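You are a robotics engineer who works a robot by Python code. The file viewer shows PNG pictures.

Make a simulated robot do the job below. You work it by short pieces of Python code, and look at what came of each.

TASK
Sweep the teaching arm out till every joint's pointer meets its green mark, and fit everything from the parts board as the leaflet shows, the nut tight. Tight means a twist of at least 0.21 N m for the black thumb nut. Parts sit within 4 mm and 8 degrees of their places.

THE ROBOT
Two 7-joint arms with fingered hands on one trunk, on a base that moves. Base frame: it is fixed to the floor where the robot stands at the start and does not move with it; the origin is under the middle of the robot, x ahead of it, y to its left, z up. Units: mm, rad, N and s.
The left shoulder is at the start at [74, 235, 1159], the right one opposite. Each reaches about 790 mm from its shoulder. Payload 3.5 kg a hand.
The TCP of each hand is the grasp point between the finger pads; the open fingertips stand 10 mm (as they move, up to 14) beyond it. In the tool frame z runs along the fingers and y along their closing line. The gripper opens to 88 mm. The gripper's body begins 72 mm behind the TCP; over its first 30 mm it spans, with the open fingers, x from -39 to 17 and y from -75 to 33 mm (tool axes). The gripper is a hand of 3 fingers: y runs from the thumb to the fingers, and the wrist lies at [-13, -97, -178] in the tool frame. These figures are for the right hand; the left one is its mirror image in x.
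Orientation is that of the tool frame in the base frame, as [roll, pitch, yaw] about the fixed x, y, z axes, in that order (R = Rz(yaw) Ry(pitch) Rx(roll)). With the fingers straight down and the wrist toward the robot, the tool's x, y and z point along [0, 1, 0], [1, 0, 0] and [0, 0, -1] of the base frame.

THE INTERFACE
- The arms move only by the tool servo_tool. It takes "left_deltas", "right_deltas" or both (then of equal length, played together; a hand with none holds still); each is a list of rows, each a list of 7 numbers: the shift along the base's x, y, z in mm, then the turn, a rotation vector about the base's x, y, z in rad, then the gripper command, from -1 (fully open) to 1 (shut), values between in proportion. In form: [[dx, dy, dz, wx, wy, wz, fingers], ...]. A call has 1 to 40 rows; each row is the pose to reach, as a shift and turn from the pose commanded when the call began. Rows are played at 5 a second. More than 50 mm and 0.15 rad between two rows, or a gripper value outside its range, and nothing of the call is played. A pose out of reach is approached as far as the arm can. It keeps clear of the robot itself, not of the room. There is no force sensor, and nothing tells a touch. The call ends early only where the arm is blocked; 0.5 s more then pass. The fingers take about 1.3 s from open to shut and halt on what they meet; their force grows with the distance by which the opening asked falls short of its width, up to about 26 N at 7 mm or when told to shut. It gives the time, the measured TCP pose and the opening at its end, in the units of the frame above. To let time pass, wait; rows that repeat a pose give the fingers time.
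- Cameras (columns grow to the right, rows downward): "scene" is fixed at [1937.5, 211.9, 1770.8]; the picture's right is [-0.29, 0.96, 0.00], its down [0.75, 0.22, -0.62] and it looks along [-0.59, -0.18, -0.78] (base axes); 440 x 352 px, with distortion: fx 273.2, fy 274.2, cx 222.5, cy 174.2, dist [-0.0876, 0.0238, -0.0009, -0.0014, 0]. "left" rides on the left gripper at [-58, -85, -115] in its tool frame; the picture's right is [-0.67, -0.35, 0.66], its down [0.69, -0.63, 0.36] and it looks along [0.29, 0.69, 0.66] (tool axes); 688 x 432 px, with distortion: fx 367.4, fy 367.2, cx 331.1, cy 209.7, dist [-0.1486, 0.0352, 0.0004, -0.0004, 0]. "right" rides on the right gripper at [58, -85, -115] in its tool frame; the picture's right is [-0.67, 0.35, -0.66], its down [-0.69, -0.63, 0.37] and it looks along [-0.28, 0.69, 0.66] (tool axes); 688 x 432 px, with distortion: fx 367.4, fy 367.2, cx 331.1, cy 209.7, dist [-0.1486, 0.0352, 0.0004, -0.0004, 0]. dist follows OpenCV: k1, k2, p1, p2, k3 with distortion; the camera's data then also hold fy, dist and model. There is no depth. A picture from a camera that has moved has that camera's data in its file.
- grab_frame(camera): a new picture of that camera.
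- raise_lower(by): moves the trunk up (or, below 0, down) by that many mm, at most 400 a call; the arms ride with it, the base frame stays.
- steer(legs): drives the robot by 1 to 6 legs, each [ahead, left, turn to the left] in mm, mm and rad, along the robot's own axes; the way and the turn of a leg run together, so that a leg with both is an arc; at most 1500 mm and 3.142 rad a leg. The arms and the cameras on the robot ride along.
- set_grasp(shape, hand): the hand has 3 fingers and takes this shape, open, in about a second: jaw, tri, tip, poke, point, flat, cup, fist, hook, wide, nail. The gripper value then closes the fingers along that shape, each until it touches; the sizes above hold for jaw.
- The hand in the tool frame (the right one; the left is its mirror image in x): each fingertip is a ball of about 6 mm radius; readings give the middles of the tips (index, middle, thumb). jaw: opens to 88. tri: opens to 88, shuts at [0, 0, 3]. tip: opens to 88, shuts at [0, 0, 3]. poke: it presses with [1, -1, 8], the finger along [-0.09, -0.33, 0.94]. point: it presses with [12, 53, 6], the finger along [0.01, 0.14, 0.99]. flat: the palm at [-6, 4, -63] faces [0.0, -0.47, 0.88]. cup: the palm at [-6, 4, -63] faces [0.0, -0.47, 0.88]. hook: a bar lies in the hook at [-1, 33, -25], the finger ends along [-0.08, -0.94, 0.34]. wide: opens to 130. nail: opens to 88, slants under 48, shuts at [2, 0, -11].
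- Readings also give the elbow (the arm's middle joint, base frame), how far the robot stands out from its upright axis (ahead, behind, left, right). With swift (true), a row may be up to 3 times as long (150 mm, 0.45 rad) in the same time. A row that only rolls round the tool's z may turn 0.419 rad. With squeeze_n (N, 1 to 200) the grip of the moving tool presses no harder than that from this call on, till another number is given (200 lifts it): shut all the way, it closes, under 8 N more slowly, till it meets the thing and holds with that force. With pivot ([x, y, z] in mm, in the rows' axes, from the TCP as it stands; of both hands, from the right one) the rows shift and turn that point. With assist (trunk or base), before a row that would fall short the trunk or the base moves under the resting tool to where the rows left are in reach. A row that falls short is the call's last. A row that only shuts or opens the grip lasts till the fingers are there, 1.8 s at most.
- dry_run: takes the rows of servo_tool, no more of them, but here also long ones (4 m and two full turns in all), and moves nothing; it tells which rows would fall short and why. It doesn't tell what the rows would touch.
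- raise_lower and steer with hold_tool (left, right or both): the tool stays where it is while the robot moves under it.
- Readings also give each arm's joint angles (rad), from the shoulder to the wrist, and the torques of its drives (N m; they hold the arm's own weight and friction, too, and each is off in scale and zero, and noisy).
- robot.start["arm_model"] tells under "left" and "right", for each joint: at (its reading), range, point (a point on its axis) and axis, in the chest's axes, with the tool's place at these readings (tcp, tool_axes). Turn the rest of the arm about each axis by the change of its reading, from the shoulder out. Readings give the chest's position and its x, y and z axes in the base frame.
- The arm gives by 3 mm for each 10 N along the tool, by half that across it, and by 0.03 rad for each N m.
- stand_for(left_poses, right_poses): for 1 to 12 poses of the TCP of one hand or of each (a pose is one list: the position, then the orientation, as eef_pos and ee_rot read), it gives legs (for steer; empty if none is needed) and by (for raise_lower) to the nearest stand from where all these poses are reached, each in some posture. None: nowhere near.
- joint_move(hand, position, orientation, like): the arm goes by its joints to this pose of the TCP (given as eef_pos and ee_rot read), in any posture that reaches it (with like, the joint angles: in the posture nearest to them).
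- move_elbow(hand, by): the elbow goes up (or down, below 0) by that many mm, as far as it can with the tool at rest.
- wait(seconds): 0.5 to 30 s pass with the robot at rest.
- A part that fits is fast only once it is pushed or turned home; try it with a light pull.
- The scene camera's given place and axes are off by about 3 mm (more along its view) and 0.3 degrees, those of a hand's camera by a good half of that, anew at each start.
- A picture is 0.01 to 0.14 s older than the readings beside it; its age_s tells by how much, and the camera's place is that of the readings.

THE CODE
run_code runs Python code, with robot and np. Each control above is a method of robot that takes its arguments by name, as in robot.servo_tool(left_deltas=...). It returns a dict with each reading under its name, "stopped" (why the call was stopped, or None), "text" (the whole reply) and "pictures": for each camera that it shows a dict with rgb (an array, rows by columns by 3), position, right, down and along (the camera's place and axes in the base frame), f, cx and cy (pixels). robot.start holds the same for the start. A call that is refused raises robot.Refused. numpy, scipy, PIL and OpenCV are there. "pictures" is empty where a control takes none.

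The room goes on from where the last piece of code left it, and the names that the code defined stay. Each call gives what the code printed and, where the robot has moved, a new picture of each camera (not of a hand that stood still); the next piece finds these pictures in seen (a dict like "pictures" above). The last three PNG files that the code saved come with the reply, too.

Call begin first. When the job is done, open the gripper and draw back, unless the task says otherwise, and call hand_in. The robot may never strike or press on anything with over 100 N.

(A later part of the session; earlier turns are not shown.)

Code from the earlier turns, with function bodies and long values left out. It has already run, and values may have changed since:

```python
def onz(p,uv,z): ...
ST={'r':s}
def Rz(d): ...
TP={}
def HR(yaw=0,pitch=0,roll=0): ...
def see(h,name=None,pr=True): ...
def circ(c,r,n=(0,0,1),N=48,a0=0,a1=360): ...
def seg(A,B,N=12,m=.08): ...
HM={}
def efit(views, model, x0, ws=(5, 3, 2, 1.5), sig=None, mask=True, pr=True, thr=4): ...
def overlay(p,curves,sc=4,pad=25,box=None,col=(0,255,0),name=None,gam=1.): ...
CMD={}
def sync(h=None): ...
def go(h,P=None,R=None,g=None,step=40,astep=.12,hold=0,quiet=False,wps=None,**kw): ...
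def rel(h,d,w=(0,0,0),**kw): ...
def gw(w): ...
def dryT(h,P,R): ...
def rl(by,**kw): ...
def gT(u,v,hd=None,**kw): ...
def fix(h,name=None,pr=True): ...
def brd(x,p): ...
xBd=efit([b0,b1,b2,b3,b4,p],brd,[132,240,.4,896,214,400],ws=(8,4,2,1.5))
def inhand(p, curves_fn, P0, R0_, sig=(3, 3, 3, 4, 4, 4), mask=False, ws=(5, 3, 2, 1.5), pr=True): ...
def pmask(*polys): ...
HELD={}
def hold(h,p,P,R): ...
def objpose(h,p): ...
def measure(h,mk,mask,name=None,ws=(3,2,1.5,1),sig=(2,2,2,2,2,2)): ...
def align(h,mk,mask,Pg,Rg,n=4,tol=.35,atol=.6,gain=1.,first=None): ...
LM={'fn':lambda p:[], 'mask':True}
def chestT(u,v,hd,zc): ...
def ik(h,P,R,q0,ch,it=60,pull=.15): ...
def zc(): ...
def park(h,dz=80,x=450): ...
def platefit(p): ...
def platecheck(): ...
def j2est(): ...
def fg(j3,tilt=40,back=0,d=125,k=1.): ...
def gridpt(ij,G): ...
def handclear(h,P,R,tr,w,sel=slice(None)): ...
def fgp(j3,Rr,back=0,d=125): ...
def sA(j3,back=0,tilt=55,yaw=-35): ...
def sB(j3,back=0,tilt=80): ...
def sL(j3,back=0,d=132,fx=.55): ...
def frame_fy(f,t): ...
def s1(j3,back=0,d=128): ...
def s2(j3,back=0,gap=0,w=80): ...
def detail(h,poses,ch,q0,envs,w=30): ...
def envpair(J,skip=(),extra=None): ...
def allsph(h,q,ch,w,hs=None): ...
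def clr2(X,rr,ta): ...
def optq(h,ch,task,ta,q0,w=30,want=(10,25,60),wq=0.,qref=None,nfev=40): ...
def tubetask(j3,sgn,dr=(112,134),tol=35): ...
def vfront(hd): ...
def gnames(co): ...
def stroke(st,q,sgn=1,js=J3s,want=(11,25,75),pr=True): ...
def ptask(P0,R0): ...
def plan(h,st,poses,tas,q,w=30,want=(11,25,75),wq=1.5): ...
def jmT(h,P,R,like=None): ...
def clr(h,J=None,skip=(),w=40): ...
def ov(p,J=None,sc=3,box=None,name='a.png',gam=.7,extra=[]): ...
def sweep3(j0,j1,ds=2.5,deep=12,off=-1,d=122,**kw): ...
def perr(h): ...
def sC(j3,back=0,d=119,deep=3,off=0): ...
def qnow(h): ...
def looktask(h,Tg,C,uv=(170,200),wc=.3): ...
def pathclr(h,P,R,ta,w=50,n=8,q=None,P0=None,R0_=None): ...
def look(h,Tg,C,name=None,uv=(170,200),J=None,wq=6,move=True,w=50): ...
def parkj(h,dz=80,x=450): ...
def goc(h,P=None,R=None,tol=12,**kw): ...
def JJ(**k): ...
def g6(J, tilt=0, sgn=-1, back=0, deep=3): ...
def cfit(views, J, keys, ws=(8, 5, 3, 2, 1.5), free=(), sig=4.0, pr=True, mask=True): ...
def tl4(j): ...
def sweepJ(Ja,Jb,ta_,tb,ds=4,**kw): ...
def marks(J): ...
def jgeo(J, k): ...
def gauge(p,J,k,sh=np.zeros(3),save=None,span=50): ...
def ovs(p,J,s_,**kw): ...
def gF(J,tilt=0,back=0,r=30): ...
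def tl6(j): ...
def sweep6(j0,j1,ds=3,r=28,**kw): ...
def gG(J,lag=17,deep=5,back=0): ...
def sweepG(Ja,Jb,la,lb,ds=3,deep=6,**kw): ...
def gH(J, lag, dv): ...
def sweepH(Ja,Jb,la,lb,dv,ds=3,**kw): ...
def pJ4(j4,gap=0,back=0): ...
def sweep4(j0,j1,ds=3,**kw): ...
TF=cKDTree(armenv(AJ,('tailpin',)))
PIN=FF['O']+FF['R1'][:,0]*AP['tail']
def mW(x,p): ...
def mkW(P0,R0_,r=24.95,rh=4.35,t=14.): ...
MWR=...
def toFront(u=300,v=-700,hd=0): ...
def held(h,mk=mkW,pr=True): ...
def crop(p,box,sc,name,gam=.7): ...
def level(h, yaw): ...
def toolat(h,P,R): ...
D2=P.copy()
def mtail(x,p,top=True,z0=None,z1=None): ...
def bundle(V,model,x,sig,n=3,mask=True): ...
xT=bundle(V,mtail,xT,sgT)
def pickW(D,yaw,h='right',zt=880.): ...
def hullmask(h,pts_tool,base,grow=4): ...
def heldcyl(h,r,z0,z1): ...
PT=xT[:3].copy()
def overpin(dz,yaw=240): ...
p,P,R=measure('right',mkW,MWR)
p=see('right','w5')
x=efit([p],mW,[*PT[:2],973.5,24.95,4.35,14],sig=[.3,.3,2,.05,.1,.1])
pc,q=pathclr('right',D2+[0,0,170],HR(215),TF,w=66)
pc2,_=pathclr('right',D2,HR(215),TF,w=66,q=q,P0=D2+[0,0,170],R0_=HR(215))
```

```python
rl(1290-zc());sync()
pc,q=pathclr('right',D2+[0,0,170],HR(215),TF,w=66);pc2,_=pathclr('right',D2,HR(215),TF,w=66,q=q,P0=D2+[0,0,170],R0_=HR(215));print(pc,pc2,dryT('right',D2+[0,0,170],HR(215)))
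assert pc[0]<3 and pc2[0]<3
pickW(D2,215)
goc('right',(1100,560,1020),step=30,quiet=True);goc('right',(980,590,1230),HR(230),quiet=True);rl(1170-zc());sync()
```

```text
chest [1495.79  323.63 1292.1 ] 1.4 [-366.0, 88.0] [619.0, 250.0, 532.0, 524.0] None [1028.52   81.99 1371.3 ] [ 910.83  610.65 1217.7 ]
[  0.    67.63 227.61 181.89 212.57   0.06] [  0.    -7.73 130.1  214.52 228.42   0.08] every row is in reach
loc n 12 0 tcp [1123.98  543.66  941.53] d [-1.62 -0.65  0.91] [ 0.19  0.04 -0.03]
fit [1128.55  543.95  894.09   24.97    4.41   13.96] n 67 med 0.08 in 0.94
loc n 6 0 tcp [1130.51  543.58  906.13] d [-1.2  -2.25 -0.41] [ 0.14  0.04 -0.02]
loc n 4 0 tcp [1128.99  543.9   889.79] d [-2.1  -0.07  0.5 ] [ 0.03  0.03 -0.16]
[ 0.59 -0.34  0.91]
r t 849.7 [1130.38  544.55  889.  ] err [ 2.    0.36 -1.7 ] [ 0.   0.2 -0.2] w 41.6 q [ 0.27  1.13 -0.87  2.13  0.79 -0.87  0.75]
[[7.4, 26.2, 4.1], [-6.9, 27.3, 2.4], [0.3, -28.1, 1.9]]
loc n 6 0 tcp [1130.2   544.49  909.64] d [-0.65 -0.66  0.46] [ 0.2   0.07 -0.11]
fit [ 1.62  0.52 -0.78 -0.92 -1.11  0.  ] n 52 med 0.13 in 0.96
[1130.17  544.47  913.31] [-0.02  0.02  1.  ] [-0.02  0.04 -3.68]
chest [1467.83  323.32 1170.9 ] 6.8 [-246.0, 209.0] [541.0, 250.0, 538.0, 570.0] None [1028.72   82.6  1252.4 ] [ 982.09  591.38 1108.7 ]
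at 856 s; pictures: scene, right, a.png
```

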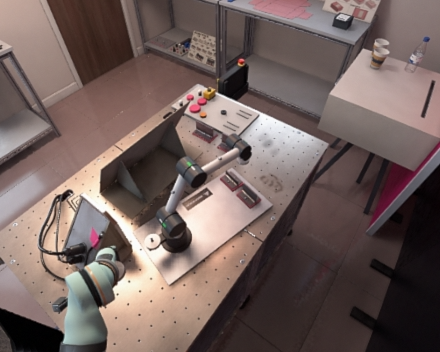

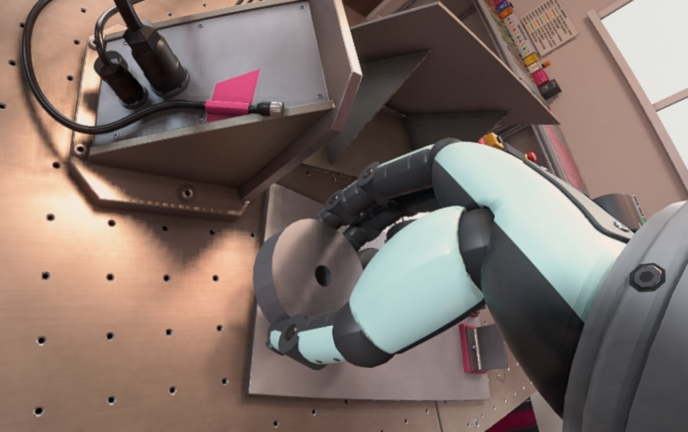

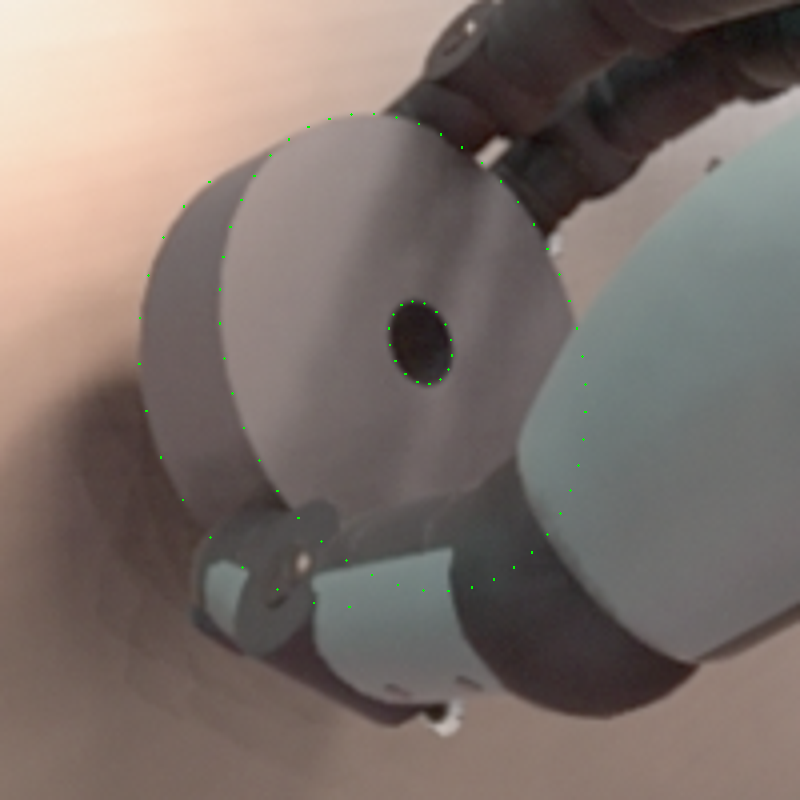

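```python
LM['fn']=lambda p:[];LM['mask']=True;held('right')
goc('right',*overpin(62),quiet=True)
MK=hullmask('right',heldcyl('right',25,0,-14),HM['right'])
def mpin(p,z0): return mtail(xT,p,z0=z0)[2:]
LM['fn']=lambda p:mpin(p,976);LM['mask']=MK
p=fix('right');xW1=efit([p],mW,[838.8,540,974,24.95,4.35,14],sig=[.4,.4,.5,.05,.1,.1],mask=MK,ws=(3,2,1.5));overlay(p,mW(xW1,p)+mpin(p,976),6,name='b.png',gam=.6)
LM['fn']=lambda p:mpin(p,976)+[mW(xW1,p)[0],mW(xW1,p)[2]]
goc('right',*overpin(7),step=15,hold=1)
p,P,R=align('right',mkW,MWR,PT+[0,0,14+3],level('right',240)@HELD['right'][1],n=4,tol=.3,atol=.8)
overlay(p,p['curves']+LM['fn'](p),5,box=(170,200,380,390),name='a.png',gam=.6)
```

```text
right in hand [ 0.51 -0.23 -3.18] [-0.01  0.   -1.  ] 39.5
loc n 5 60 tcp [ 832.4   537.61 1071.99] d [-1.74 -1.25  0.76] [ 0.01  0.1  -0.06]
fit [838.85 540.1  974.24  24.98   4.45  13.96] n 74 med 0.08 in 0.93
r t 858.7 [ 840.36  541.28 1016.1 ] err [ 2.18  1.62 -1.44] [ 0.2 -0.2 -0. ] w 39.5 q [ 1.29  0.85 -0.73  1.08  2.08 -1.53 -0.22]
loc n 4 40 tcp [ 838.1   539.81 1016.85] d [-2.77 -0.84 -0.09] [-0.03  0.02 -0.16]
fit [ 0.09 -0.01  0.11 -0.03 -0.17 -0.  ] n 51 med 0.14 in 0.96
obj [ 838.76  539.73 1020.14] [-0.09 -0.33 25.23] in hand [ 0.59 -0.26 -3.29]
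 off [0.01 0.13 3.43] [ 0.06 -0.34 -0.15]
loc n 4 43 tcp [ 839.4   540.36 1013.77] d [-0.95  0.1  -0.33] [-0.01  0.05 -0.11]
fit [-0.04  0.15  0.03 -0.65 -1.3   0.  ] n 50 med 0.14 in 0.98
obj [ 840.03  540.45 1017.09] [-1.41 -0.83 25.76] in hand [ 0.48 -0.37 -3.32]
 off [1.28 0.85 0.37] [-0.92 -1.36  0.37]
loc n 6 42 tcp [ 838.33  539.8  1013.71] d [-1.23 -0.27  0.73] [-0.07  0.08 -0.09]
fit [ 0.01 -0.01  0.   -0.1  -0.07 -0.  ] n 50 med 0.11 in 0.98
obj [ 839.05  539.84 1017.01] [-0.13 -0.01 25.23] in hand [ 0.49 -0.37 -3.33]
 off [0.3  0.23 0.3 ] [-0.11 -0.06 -0.15]
loc n 5 44 tcp [ 838.46  538.69 1013.04] d [-1.15  0.53  0.48] [-0.08  0.07 -0.14]
fit [ 0.08  0.05  0.08  0.01 -0.07 -0.  ] n 50 med 0.13 in 0.96
obj [ 839.26  538.75 1016.42] [ 0.3  -0.11 25.25] in hand [ 0.53 -0.45 -3.41]
 off [ 0.51 -0.86 -0.3 ] [ 0.32  0.03 -0.13]
loc n 6 42 tcp [ 838.63  539.6  1014.56] d [-2.3  -0.6   0.43] [-0.12  0.11 -0.15]
fit [-0.01 -0.02 -0.03 -0.06 -0.04  0.  ] n 50 med 0.11 in 0.96
obj [ 839.43  539.66 1017.91] [-0.2   0.11 25.26] in hand [ 0.54 -0.42 -3.38]
 off [0.68 0.05 1.19] [-0.23  0.01 -0.12]
at 862 s; pictures: scene, right, b.png, a.png
```

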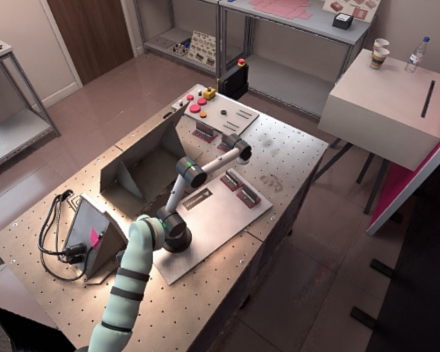

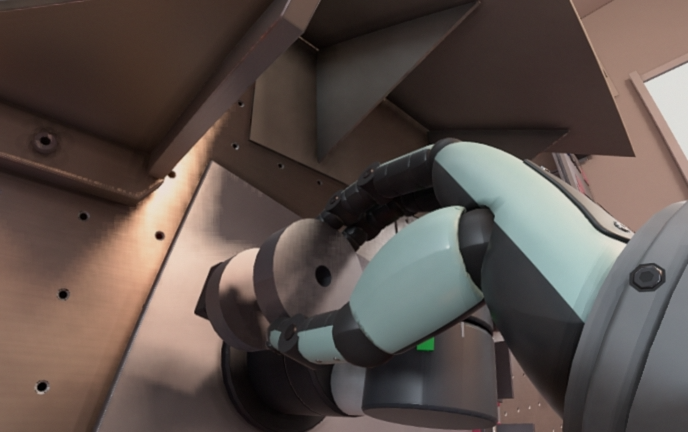

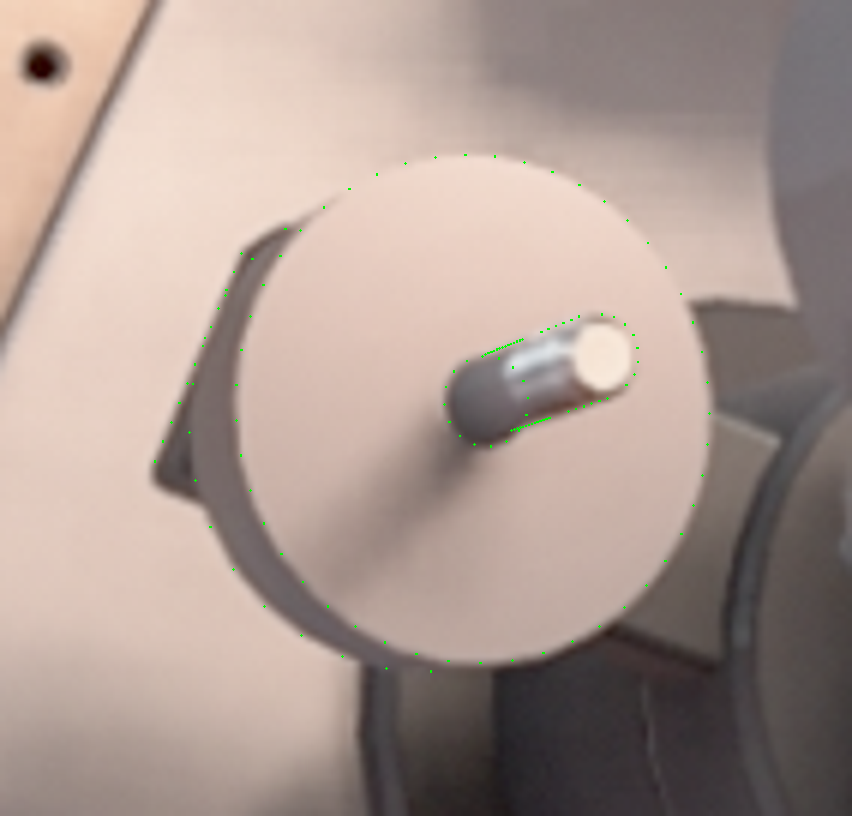

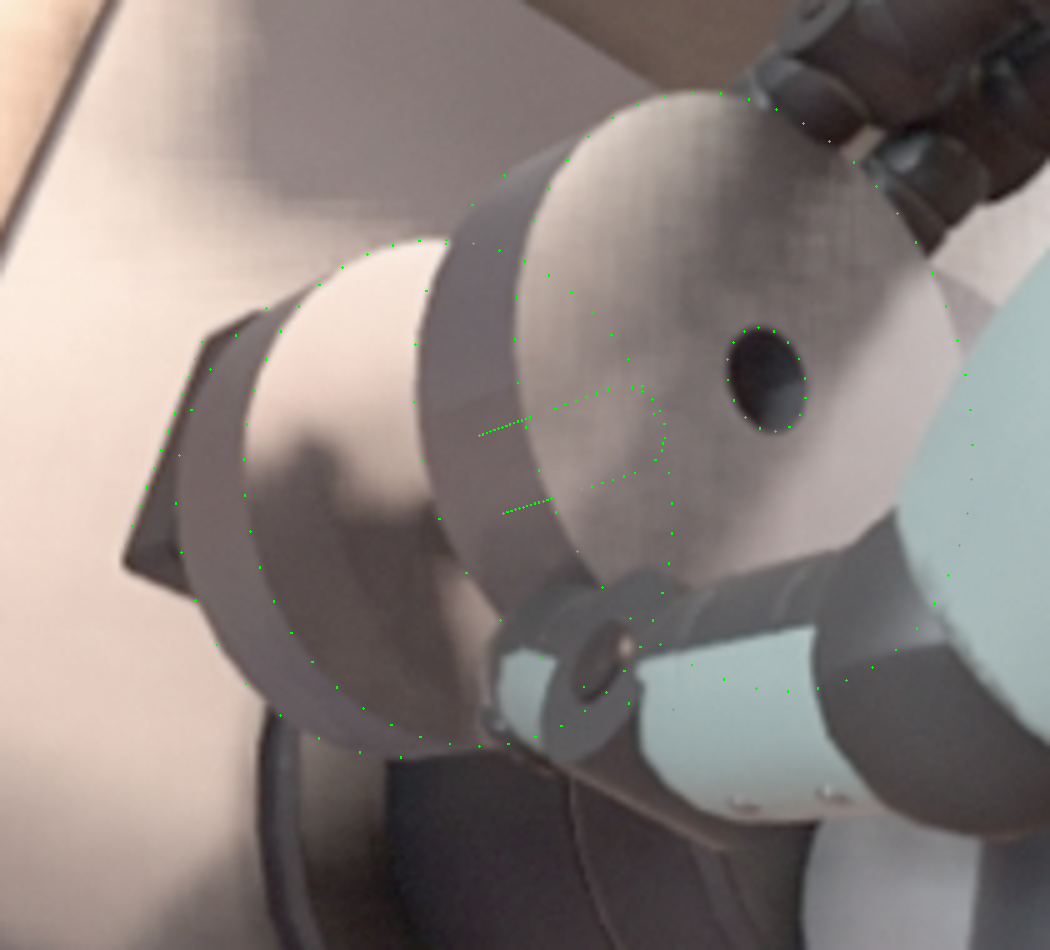

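```python
rel('right',(-.55,0,-2.5),hold=1,quiet=True);p,P,R=measure('right',mkW,MWR);e=P-PT-[0,0,14];print(e)
rel('right',(-e[0]*.7,-e[1]*.7,-6),step=2,hold=1);p,P,R=measure('right',mkW,MWR);print(P-PT-[0,0,14])
```

```text
loc n 5 44 tcp [ 838.08  540.53 1012.33] d [-2.56 -0.19  0.8 ] [-0.14  0.11 -0.07]
fit [ 0.06  0.04  0.08  0.08 -0.02 -0.  ] n 50 med 0.12 in 0.96
obj [ 838.94  540.63 1015.76] [-0.19  0.   25.27] in hand [ 0.57 -0.49 -3.46]
[0.19 1.03 2.05]
r t 863.9 [ 839.89  539.39 1006.  ] err [4.59 0.77 0.74] [-0.1 -0.2 -0.1] w 39.4 q [ 1.25  0.86 -0.73  1.12  2.03 -1.48 -0.24]
loc n 5 43 tcp [ 838.17  539.14 1006.13] d [-1.   -0.09  0.31] [-0.09  0.03 -0.09]
fit [ 0.13  0.09  0.03  0.03 -0.1  -0.  ] n 50 med 0.13 in 0.98
obj [ 839.16  539.33 1009.6 ] [-0.2  -0.09 25.27] in hand [ 0.63 -0.63 -3.5 ]
[ 0.4  -0.27 -4.12]
at 864 s; pictures: scene, right
```

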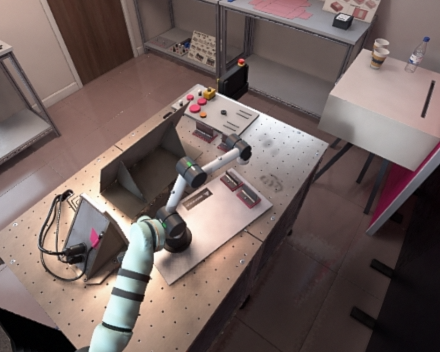

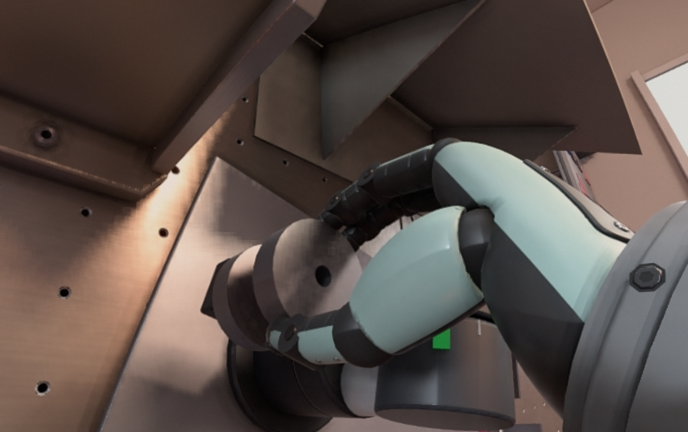

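```python
rel('right',(0,0,-14),step=4,hold=1,quiet=True);p,P,R=measure('right',mkW,MWR)
rel('right',(0,0,-(P[2]-987.2)),step=3,hold=1);p,P,R=measure('right',mkW,MWR)
go('right',g=gw(62),quiet=True);go('right',g=gw(62),hold=2,quiet=True)
sync('right');goc('right',CMD['right'][0]+[0,0,45],step=12,quiet=True)
LM['fn']=lambda p:[];LM['mask']=True
p=see('right','w6');xW2=efit([p],mW,[*PT[:2],988,24.95,4.35,14],sig=[.4,.4,2,.05,.1,.1]);overlay(p,mW(xW2,p)+mpin(p,986),6,name='b.png',gam=.6)
```

```text
loc n 4 36 tcp [838.33 538.76 997.39] d [-1.9  -1.09 -0.81] [-0.01  0.06 -0.16]
fit [ 0.04  0.21  1.22  1.42  1.61 -0.  ] n 47 med 0.10 in 0.87
obj [ 839.37  539.17 1002.08] [ 1.81  0.91 25.24] in hand [ 0.52 -0.82 -4.72]
r t 866.3 [841.47 538.6  983.9 ] err [ 6.17 -0.03  7.52] [-0.1  0.  -0.2] w 40.5 q [ 1.21  0.84 -0.73  1.12  2.   -1.43 -0.28]
loc n 4 22 tcp [839.17 538.67 983.34] d [-1.02 -0.73  0.47] [-0.06  0.02 -0.06]
fit [-0.18  0.82  0.77 -0.95 -1.8  -0.01] n 44 med 0.18 in 0.73
obj [840.03 539.9  988.8 ] [ 0.1  -0.19 25.12] in hand [-0.09 -1.43 -5.48]
loc n 6 0 tcp [ 838.78  539.53 1022.24] d [-2.48  0.74  0.42] [-0.04  0.07 -0.17]
fit [839.58 539.51 987.94  24.99   4.55  13.98] n 58 med 0.13 in 0.86
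at 869 s; pictures: scene, right, b.png
```

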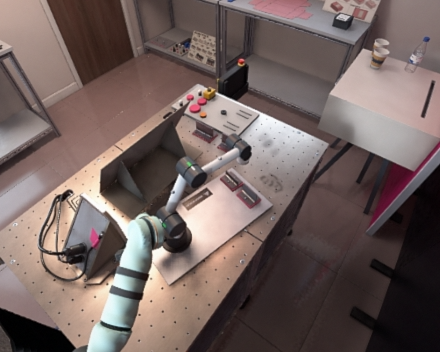

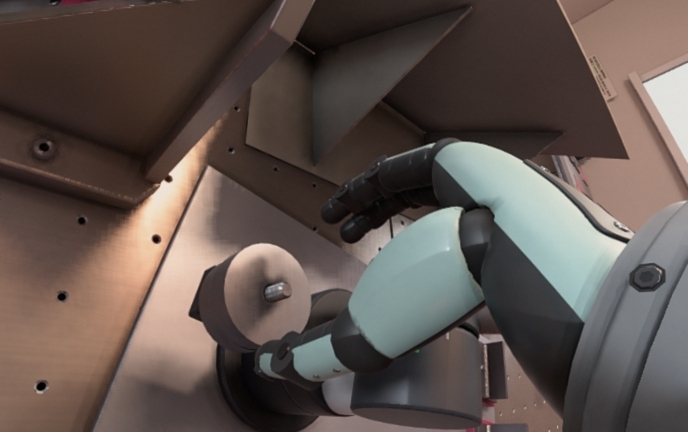

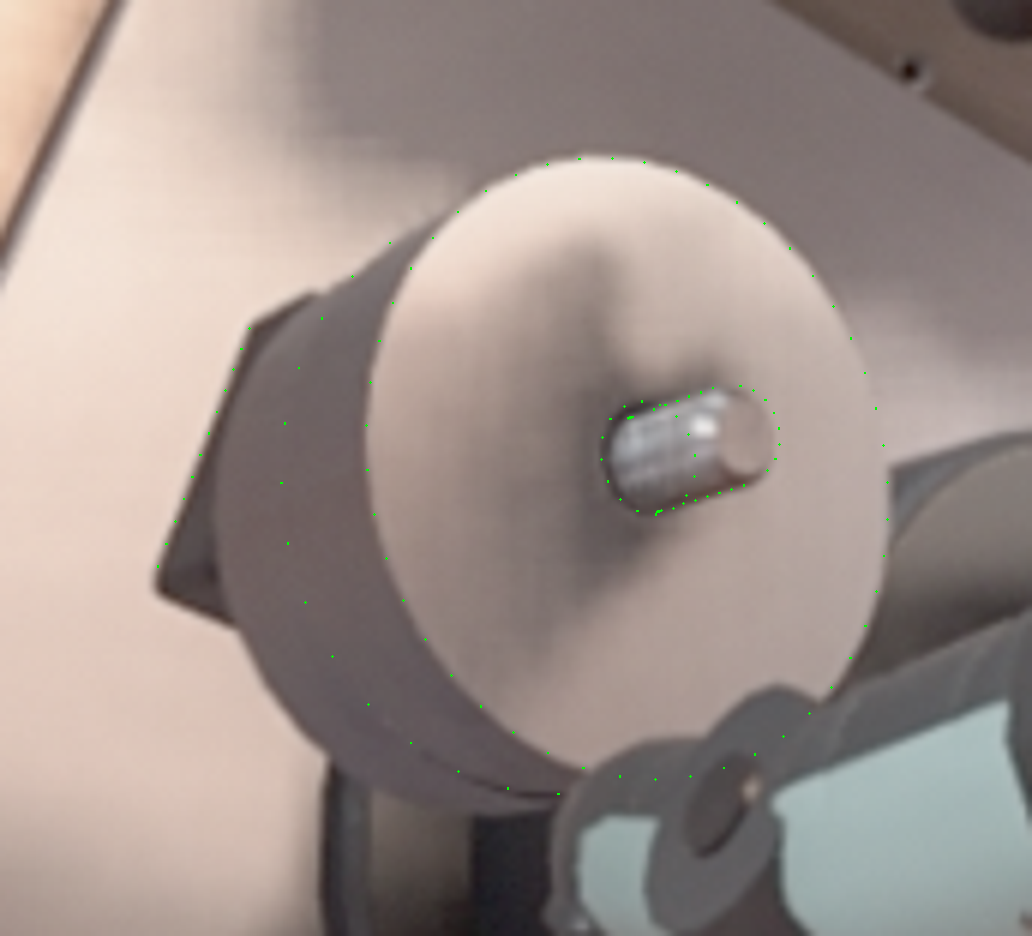

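```python
goc('right',PIN+[90,50,230],HR(215),quiet=True);rl(1320-zc());sync();park('right');park('left')
def farOut(): gT(1550,290,180);gT(1560,-380,180)
def farIn(): gT(1560,-380,180);gT(1550,290,180);gT(1475,325,180)
farOut();gT(400,-380,180)
N0=np.array([130.4,294.3,909.6])
for st in[(400,-290,180,1250),(300,-290,180,1250),(400,-330,150,1250),(200,-330,120,1250)]:
    ch=chestT(*st);print(st)
    for yaw in(180,150,120,90):
        q,e=ik('right',N0,HR(yaw),np.array([1.3,1.4,-1.3,1.6,1.4,-1.2,1.4]),ch,it=40,pull=0)
        o=optq('right',ch,ptask(N0,HR(yaw)),TF,q,w=40,want=(0,20,60),wq=1,nfev=12);print('  ',yaw,'t%.1f'%o['t'],o['env'],o['q'])
```

```text
chest [1500.5   323.58 1320.7 ] 0.7 [-395.0, 59.0] [604.0, 250.0, 530.0, 534.0] None [1028.28   82.64 1398.7 ] [ 929.94  592.07 1269.6 ]
r t 874.9 [1029.18  563.94 1401.4 ] err [1.61 0.36 0.7 ] [-0.3 -0.1  0.1] w 61.7 q [ 1.74  1.38 -1.    1.87  2.19 -1.93  1.54]
l t 876.1 [1027.74   83.51 1402.7 ] err [ 0.07 -0.07  2.1 ] [ 0.1 -0.   0.1] w 67.3 q [ 1.85  1.4  -1.15  1.87  2.18 -1.85  1.5 ]
base [2226.8, -581.6, 2.782] None t 877.7
  T [1553.56  293.03] 179.9
base [1999.4, -1219.4, 2.796] None t 882.0
  T [1563.93 -384.02] 180.7
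base [921.0, -813.1, 2.775] None t 889.2
  T [ 411.53 -381.11] 179.5
(400, -290, 180, 1250)
   180 t0.0 (4, 74) [ 0.89  1.96 -1.94  1.78  0.96  0.26  0.61]
   150 t0.0 (4, 92) [ 0.78  1.98 -1.79  1.96 -0.02 -0.41  2.37]
   120 t0.0 (4, 112) [ 0.72  1.92 -1.63  2.04  0.66 -0.88  2.47]
   90 t0.0 (4, 128) [ 0.82  1.82 -1.61  2.    1.16 -1.29  2.78]
(300, -290, 180, 1250)
   180 t0.0 (4, 93) [ 1.21  2.14 -2.45  1.85  0.87  0.42  0.42]
   150 t0.0 (4, 98) [ 1.24  2.19 -2.45  2.04 -0.57 -0.39  2.68]
   120 t0.0 (4, 112) [ 0.72  2.08 -1.93  2.19  0.2  -0.81  2.78]
   90 t0.1 (4, 141) [ 1.33  2.03 -2.36  2.18  0.83 -1.17  2.88]
(400, -330, 150, 1250)
   180 t1.0 (4, 44) [ 1.23  1.26 -1.76  1.27  2.53 -0.44 -0.71]
   150 t0.0 (4, 60) [ 1.17  1.3  -1.65  1.49  1.18 -0.5   1.02]
   120 t0.0 (4, 73) [ 1.05  1.22 -1.41  1.55  1.04 -1.07  1.78]
   90 t0.0 (4, 91) [ 1.13  1.09 -1.44  1.45  1.27 -1.5   2.35]
(200, -330, 120, 1250)
   180 t0.0 (4, 59) [ 1.1   0.94 -1.28  1.12  2.28 -0.9  -0.72]
   150 t0.0 (4, 79) [ 1.13  1.03 -1.41  1.4   1.53 -0.6   0.32]
   120 t0.0 (4, 104) [ 1.12  1.   -1.39  1.53  1.03 -0.95  1.39]
   90 t0.0 (4, 125) [ 1.19  0.88 -1.44  1.5   1.11 -1.4   2.07]
at 889 s; pictures: scene, right, left
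```

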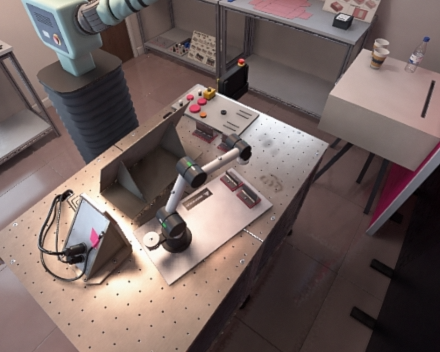

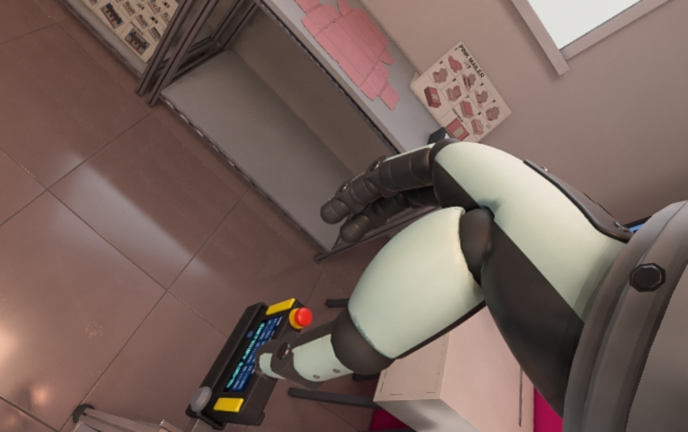

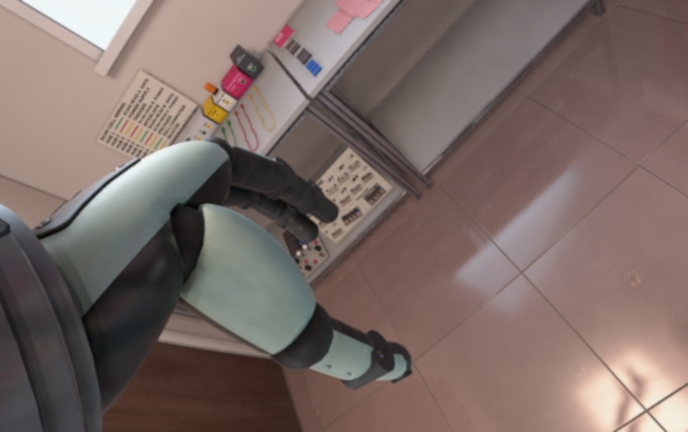

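```python
def atBoard(): gT(60,-400,105);gT(50,-345,105);rl(1240-zc());sync()
atBoard();LM['fn']=lambda p:brd(xBd,p);LM['mask']=True
goc('right',N0+[0,0,200],HR(105),g=gw(44),quiet=True);goc('right',N0+[0,0,45],quiet=True);pa=fix('right','n0')
goc('right',N0+[0,0,40],HR(140),quiet=True);pb=fix('right','n1')
crop(pa,(215,230,335,350),8,'a.png',.5);crop(pb,(215,230,335,350),8,'b.png',.5)
```

```text
base [580.1, -707.0, 1.495] None t 894.7
  T [  55.06 -401.12] 106.2
base [595.3, -652.9, 1.474] None t 896.6
  T [  50.35 -345.12] 105.0
chest [  51.37 -354.99 1237.  ] 3.3 [-313.0, 141.0] [508.0, 259.0, 532.0, 533.0] None [-297.66   25.15 1322.9 ] [ 164.65  147.29 1321.  ]
code36:30: RuntimeWarning: invalid value encountered in cast
  ok&=M[np.clip(uv[:,1].astype(int),0,H-1),np.clip(uv[:,0].astype(int),0,W-1)]==0
loc n 1 47 tcp [129.84 294.69 952.59] d [ 0.12  0.52 -0.42] [-0.01 -0.01 -0.04]
loc n 0 39 tcp [131.08 295.62 951.95] d [0.49 0.78 0.63] [ 0.02 -0.04 -0.03]
at 903 s; pictures: scene, right, left, a.png, b.png
```

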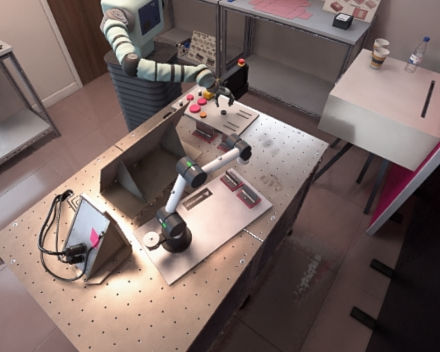

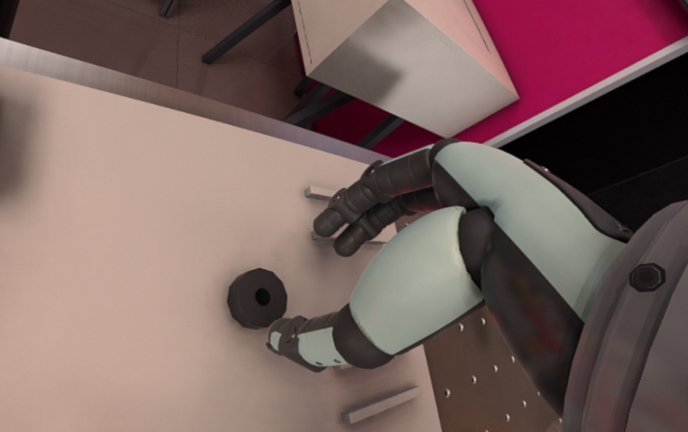

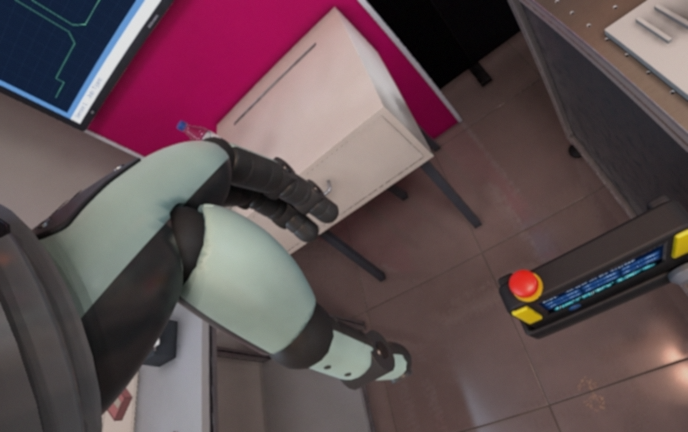

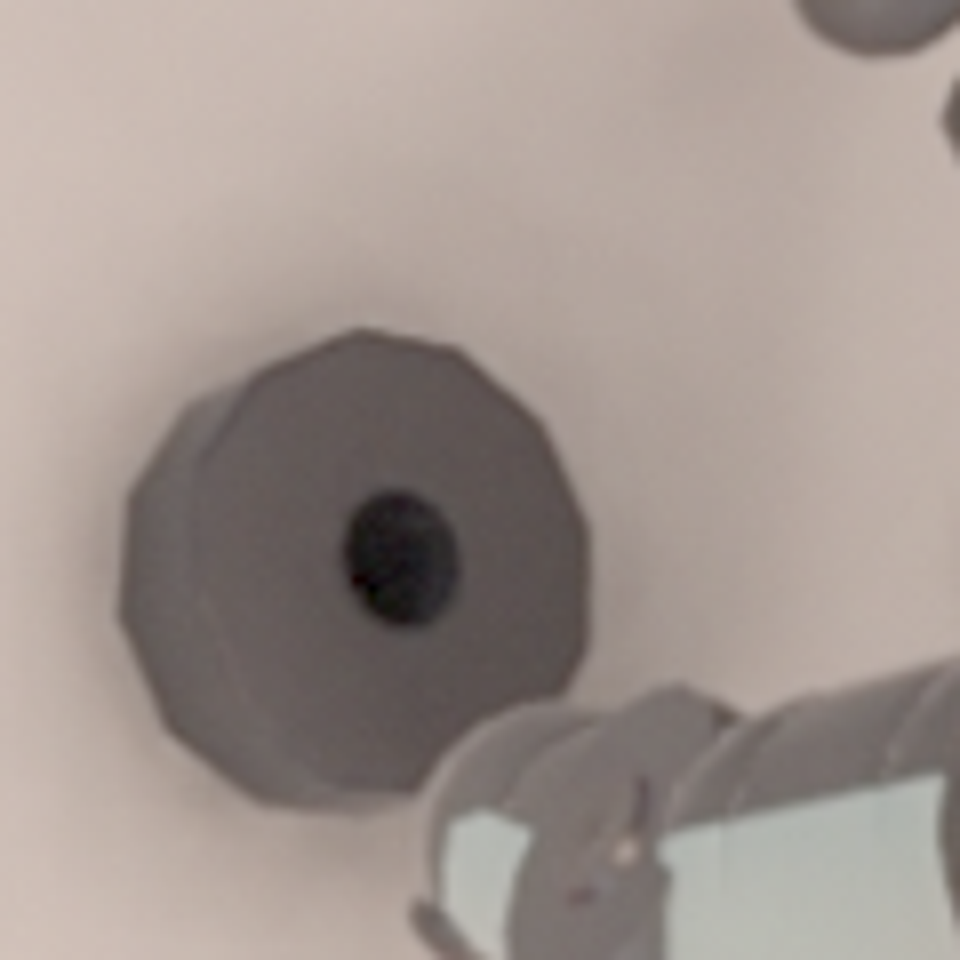

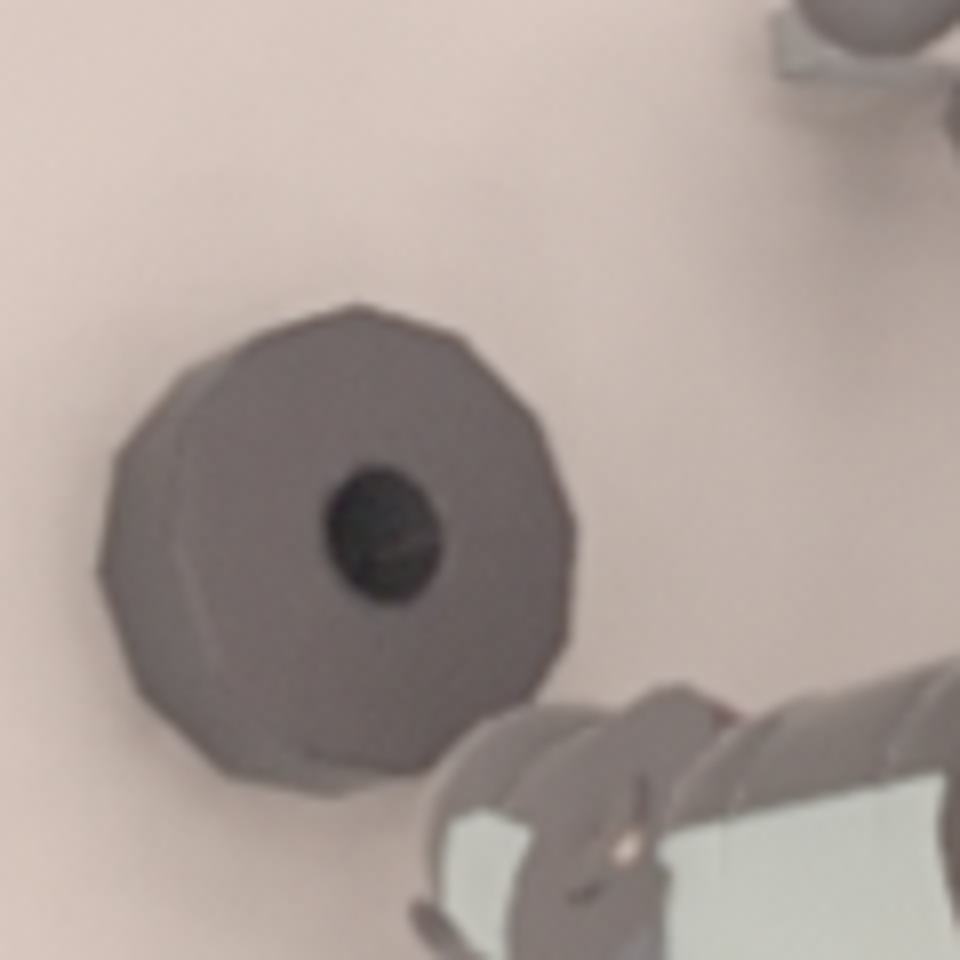

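```python
def cnut(P,R,p,Rn=15.4,rh=4.35,t=14.):
    a_=np.radians(np.arange(13)*30.);Vx=np.c_[Rn*np.cos(a_),Rn*np.sin(a_),np.zeros(13)]@R.T+P;n=R[:,2];o=[circ(P,rh,n,16)]
    for i in range(12):
        m=(Vx[i]+Vx[i+1])/2;nr=(m-P)/np.linalg.norm(m-P);c=p['position']-m;f_=nr@c/np.linalg.norm(c)
        if f_<-.05: o.append(seg(Vx[i],Vx[i+1],4,.2))
        elif f_>.12: o.append(seg(Vx[i]-n*t,Vx[i+1]-n*t,4,.2))
    return o
def mN(x,p):
    k=cnut(x[:3],Rz(x[3]),p,*x[4:7]);return k
v1=onz(pa,(215+362/8-.4,230+327/8-.4),909.4)-N0;a0=np.degrees(np.arctan2(v1[1],v1[0]))%30;print(a0,np.linalg.norm(v1[:2]))
class Frozen:
    # keeps the number of edge points fixed during a fit
    def __init__(s,fn): s.fn=fn
def cnutf(P0,R0_):
    def f(P,R,p,Rn=None,rh=None,t=None):
        Rn,rh,t=Rn or NUT[0],rh or NUT[1],t or NUT[2];a_=np.radians(np.arange(13)*30.);L=np.c_[Rn*np.cos(a_),Rn*np.sin(a_),np.zeros(13)];Vx=L@R.T+P;V0=L@R0_.T+P0;n=R[:,2];o=[circ(P,rh,n,16)]
        for i in range(12):
            m=(V0[i]+V0[i+1])/2;nr=(m-P0)/np.linalg.norm(m-P0);c=p['position']-m;f_=nr@c/np.linalg.norm(c)
            if f_<-.05: o.append(seg(Vx[i],Vx[i+1],4,.2))
            elif f_>.12: o.append(seg(Vx[i]-n*t,Vx[i+1]-n*t,4,.2))
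        return o
    return f
NUT=[15.4,4.35,14.];f0=cnutf(N0,Rz(a0))
mN=lambda x,p:f0(x[:3],Rz(x[3]),p,*x[4:7])
xN=efit([pa,pb,TP['w0'],TP['w1']],mN,[*N0,a0,*NUT],sig=[2,2,1,4,1,.5,1]);NUT=list(xN[4:7]);overlay(pb,mN(xN,pb),8,name='a.png',gam=.5,pad=12)
```

```text
28.810100713557574 14.788426500697774
fit [130.48 294.31 909.46  30.11  14.93   4.28   9.64] n 241 med 0.10 in 0.97
at 903 s; pictures: a.png
```

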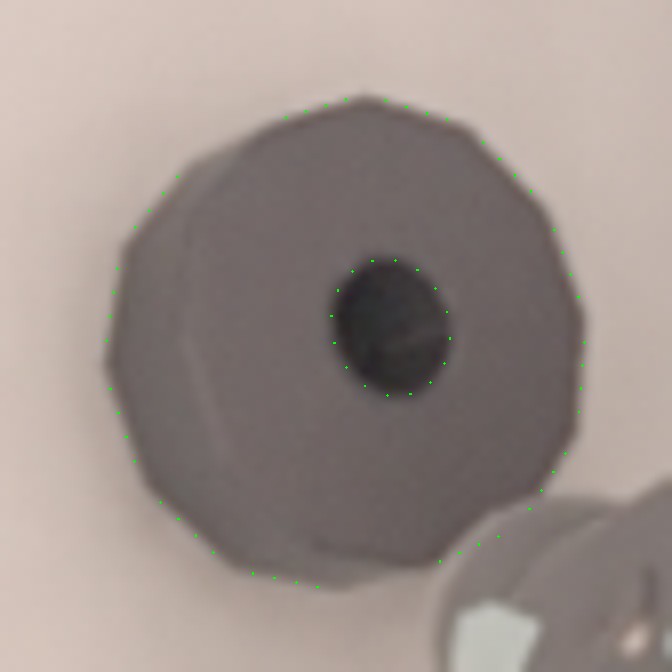

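```python
R=HR(105);Pg=np.r_[xN[:2],906.6]
goc('right',Pg+[0,0,20],R,step=15,quiet=True);p=fix('right');goc('right',Pg+[0,0,8],R,step=7,quiet=True);p=fix('right');goc('right',Pg,R,step=5,hold=1,quiet=True);p=see('right');print(R.T@(p['ttrue'][0]-Pg))
go('right',g=1,squeeze_n=12);print(ST['r']['right_fingertips']);rel('right',(0,0,20),step=8,quiet=True)
p=see('right','n2');P0=xN[:3]+[0,0,20]
overlay(p,cnutf(P0,Rz(xN[3]))(P0,Rz(xN[3]),p),6,box=(250,210,390,350),name='a.png',gam=.5)
```

```text
loc n 0 47 tcp [131.9  293.74 926.48] d [-0.65  0.51 -0.71] [-0.01  0.05 -0.05]
loc n 0 48 tcp [129.87 293.61 913.83] d [0.79 0.7  0.08] [ 0.01  0.01 -0.08]
loc n 0 50 tcp [130.23 293.95 906.7 ] d [0.21 0.56 0.49] [ 0.01  0.01 -0.07]
[ 0.33 -0.28 -0.1 ]
r t 906.9 [130.57 293.83 906.1 ] err [ 0.09 -0.48 -0.5 ] [-0.  -0.1  0.1] w 24.4 q [ 1.09  0.93 -1.27  1.44  1.08 -1.    1.28]
[[7.8, 17.0, 2.9], [-6.2, 16.8, 3.3], [0.1, -19.8, 1.8]]
loc n 0 47 tcp [131.47 293.87 927.67] d [ 0.72  0.12 -0.22] [-0.01 -0.02 -0.04]
at 908 s; pictures: scene, right, a.png
```

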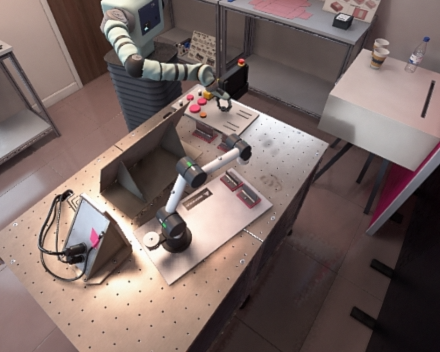

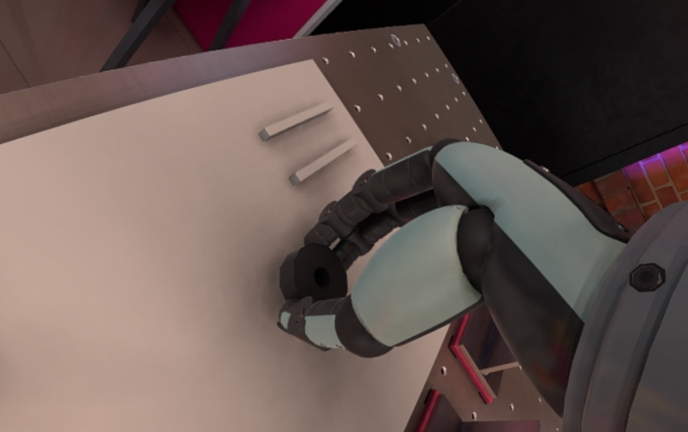

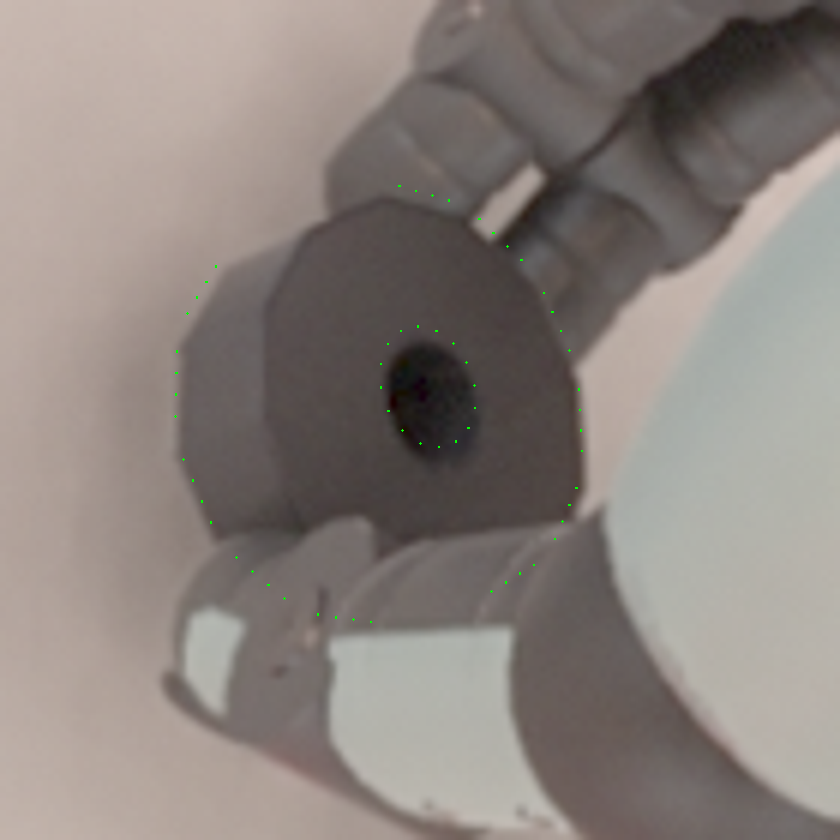

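```python
MN=pmask([(272,304),(285,297),(300,294),(313,294),(345,292),(350,285),(356,272),(375,250),(420,215),(688,100),(688,432),(262,432)])
def mkN(P0,R0_):
    f0=cnutf(P0,R0_)
    def f(P,R,p):
        o=f0(P,R,p);a_=np.radians(np.arange(13)*30.);L=np.c_[np.cos(a_),np.sin(a_),np.zeros(13)]*(NUT[0]-.15);Vx=L@R.T+P;V0=L@R0_.T+P0
        for i in range(12):
            m=(V0[i]+V0[i+1])/2;nr=(m-P0)/np.linalg.norm(m-P0);c=p['position']-m
            if nr@c/np.linalg.norm(c)>.2: o.append(seg(Vx[i],Vx[i+1],3,.2))
        return o
    return f
f_=mkN(P0,Rz(xN[3]));P,R=inhand(p,f_,P0+[0,-1,0],Rz(xN[3]),sig=(2,2,2,3,3,3),mask=MN,ws=(4,2.5,1.5,1));hold('right',p,P,R);print(P,R[:,2],HELD['right'][0])
overlay(p,f_(P,R,p),6,box=(250,210,390,350),name='a.png',gam=.5)
def heldx(h,mk,mask,pr=True,ws=(4,2.5,1.5,1),sig=(2,2,2,3,3,3)):
    p=see(h,pr=False);P0,R0_=objpose(h,p);f=mk(P0,R0_);P,R=inhand(p,f,P0,R0_,sig=sig,mask=mask,ws=ws,pr=False);hold(h,p,P,R);p['curves']=f(P,R,p)
    if pr: print(h,'in hand',HELD[h][0],HELD[h][1][:,2],ST['r'][h+'_grip_width'])
    return p,P,R
LM['fn']=lambda p:[]
goc('right',CMD['right'][0]+[0,0,150],quiet=True);park('right');rl(1320-zc());sync()
gT(100,-420,105);gT(500,-420,180);farIn();heldx('right',mkN,MN)
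```

```text
fit [ 0.67 -0.35  0.95 -0.83  0.05  0.16] n 48 med 0.14 in 0.90
[131.15 292.96 930.41] [0.   0.01 1.  ] [ 0.55 -0.8  -2.74]
r t 911.5 [ 170.1  152.1 1324.3] err [4.   0.54 2.9 ] [ 0.2 -0.1  0.2] w 23.0 q [ 1.86  1.44 -1.09  1.9   2.21 -1.89  1.52]
chest [  54.92 -369.04 1317.8 ] 0.8 [-392.0, 63.0] [508.0, 259.0, 529.0, 529.0] None [-298.48   25.06 1400.2 ] [ 165.69  150.77 1398.8 ]
base [615.6, -736.9, 1.465] None t 914.7
  T [  98.78 -416.69] 104.4
base [991.6, -885.2, 2.833] None t 920.7
  T [ 502.91 -423.92] 182.8
base [1974.1, -1219.7, 2.765] None t 927.1
  T [1540.33 -393.16] 178.9
base [2223.4, -591.3, 2.786] None t 931.1
  T [1553.78  282.75] 180.1
base [2159.3, -524.6, 2.783] None t 933.1
  T [1470.38  322.78] 180.0
right in hand [ 2.21 -0.15 -2.55] [ 0.06 -0.03 -1.  ] 21.7
at 933 s; pictures: scene, right, left, a.png
```

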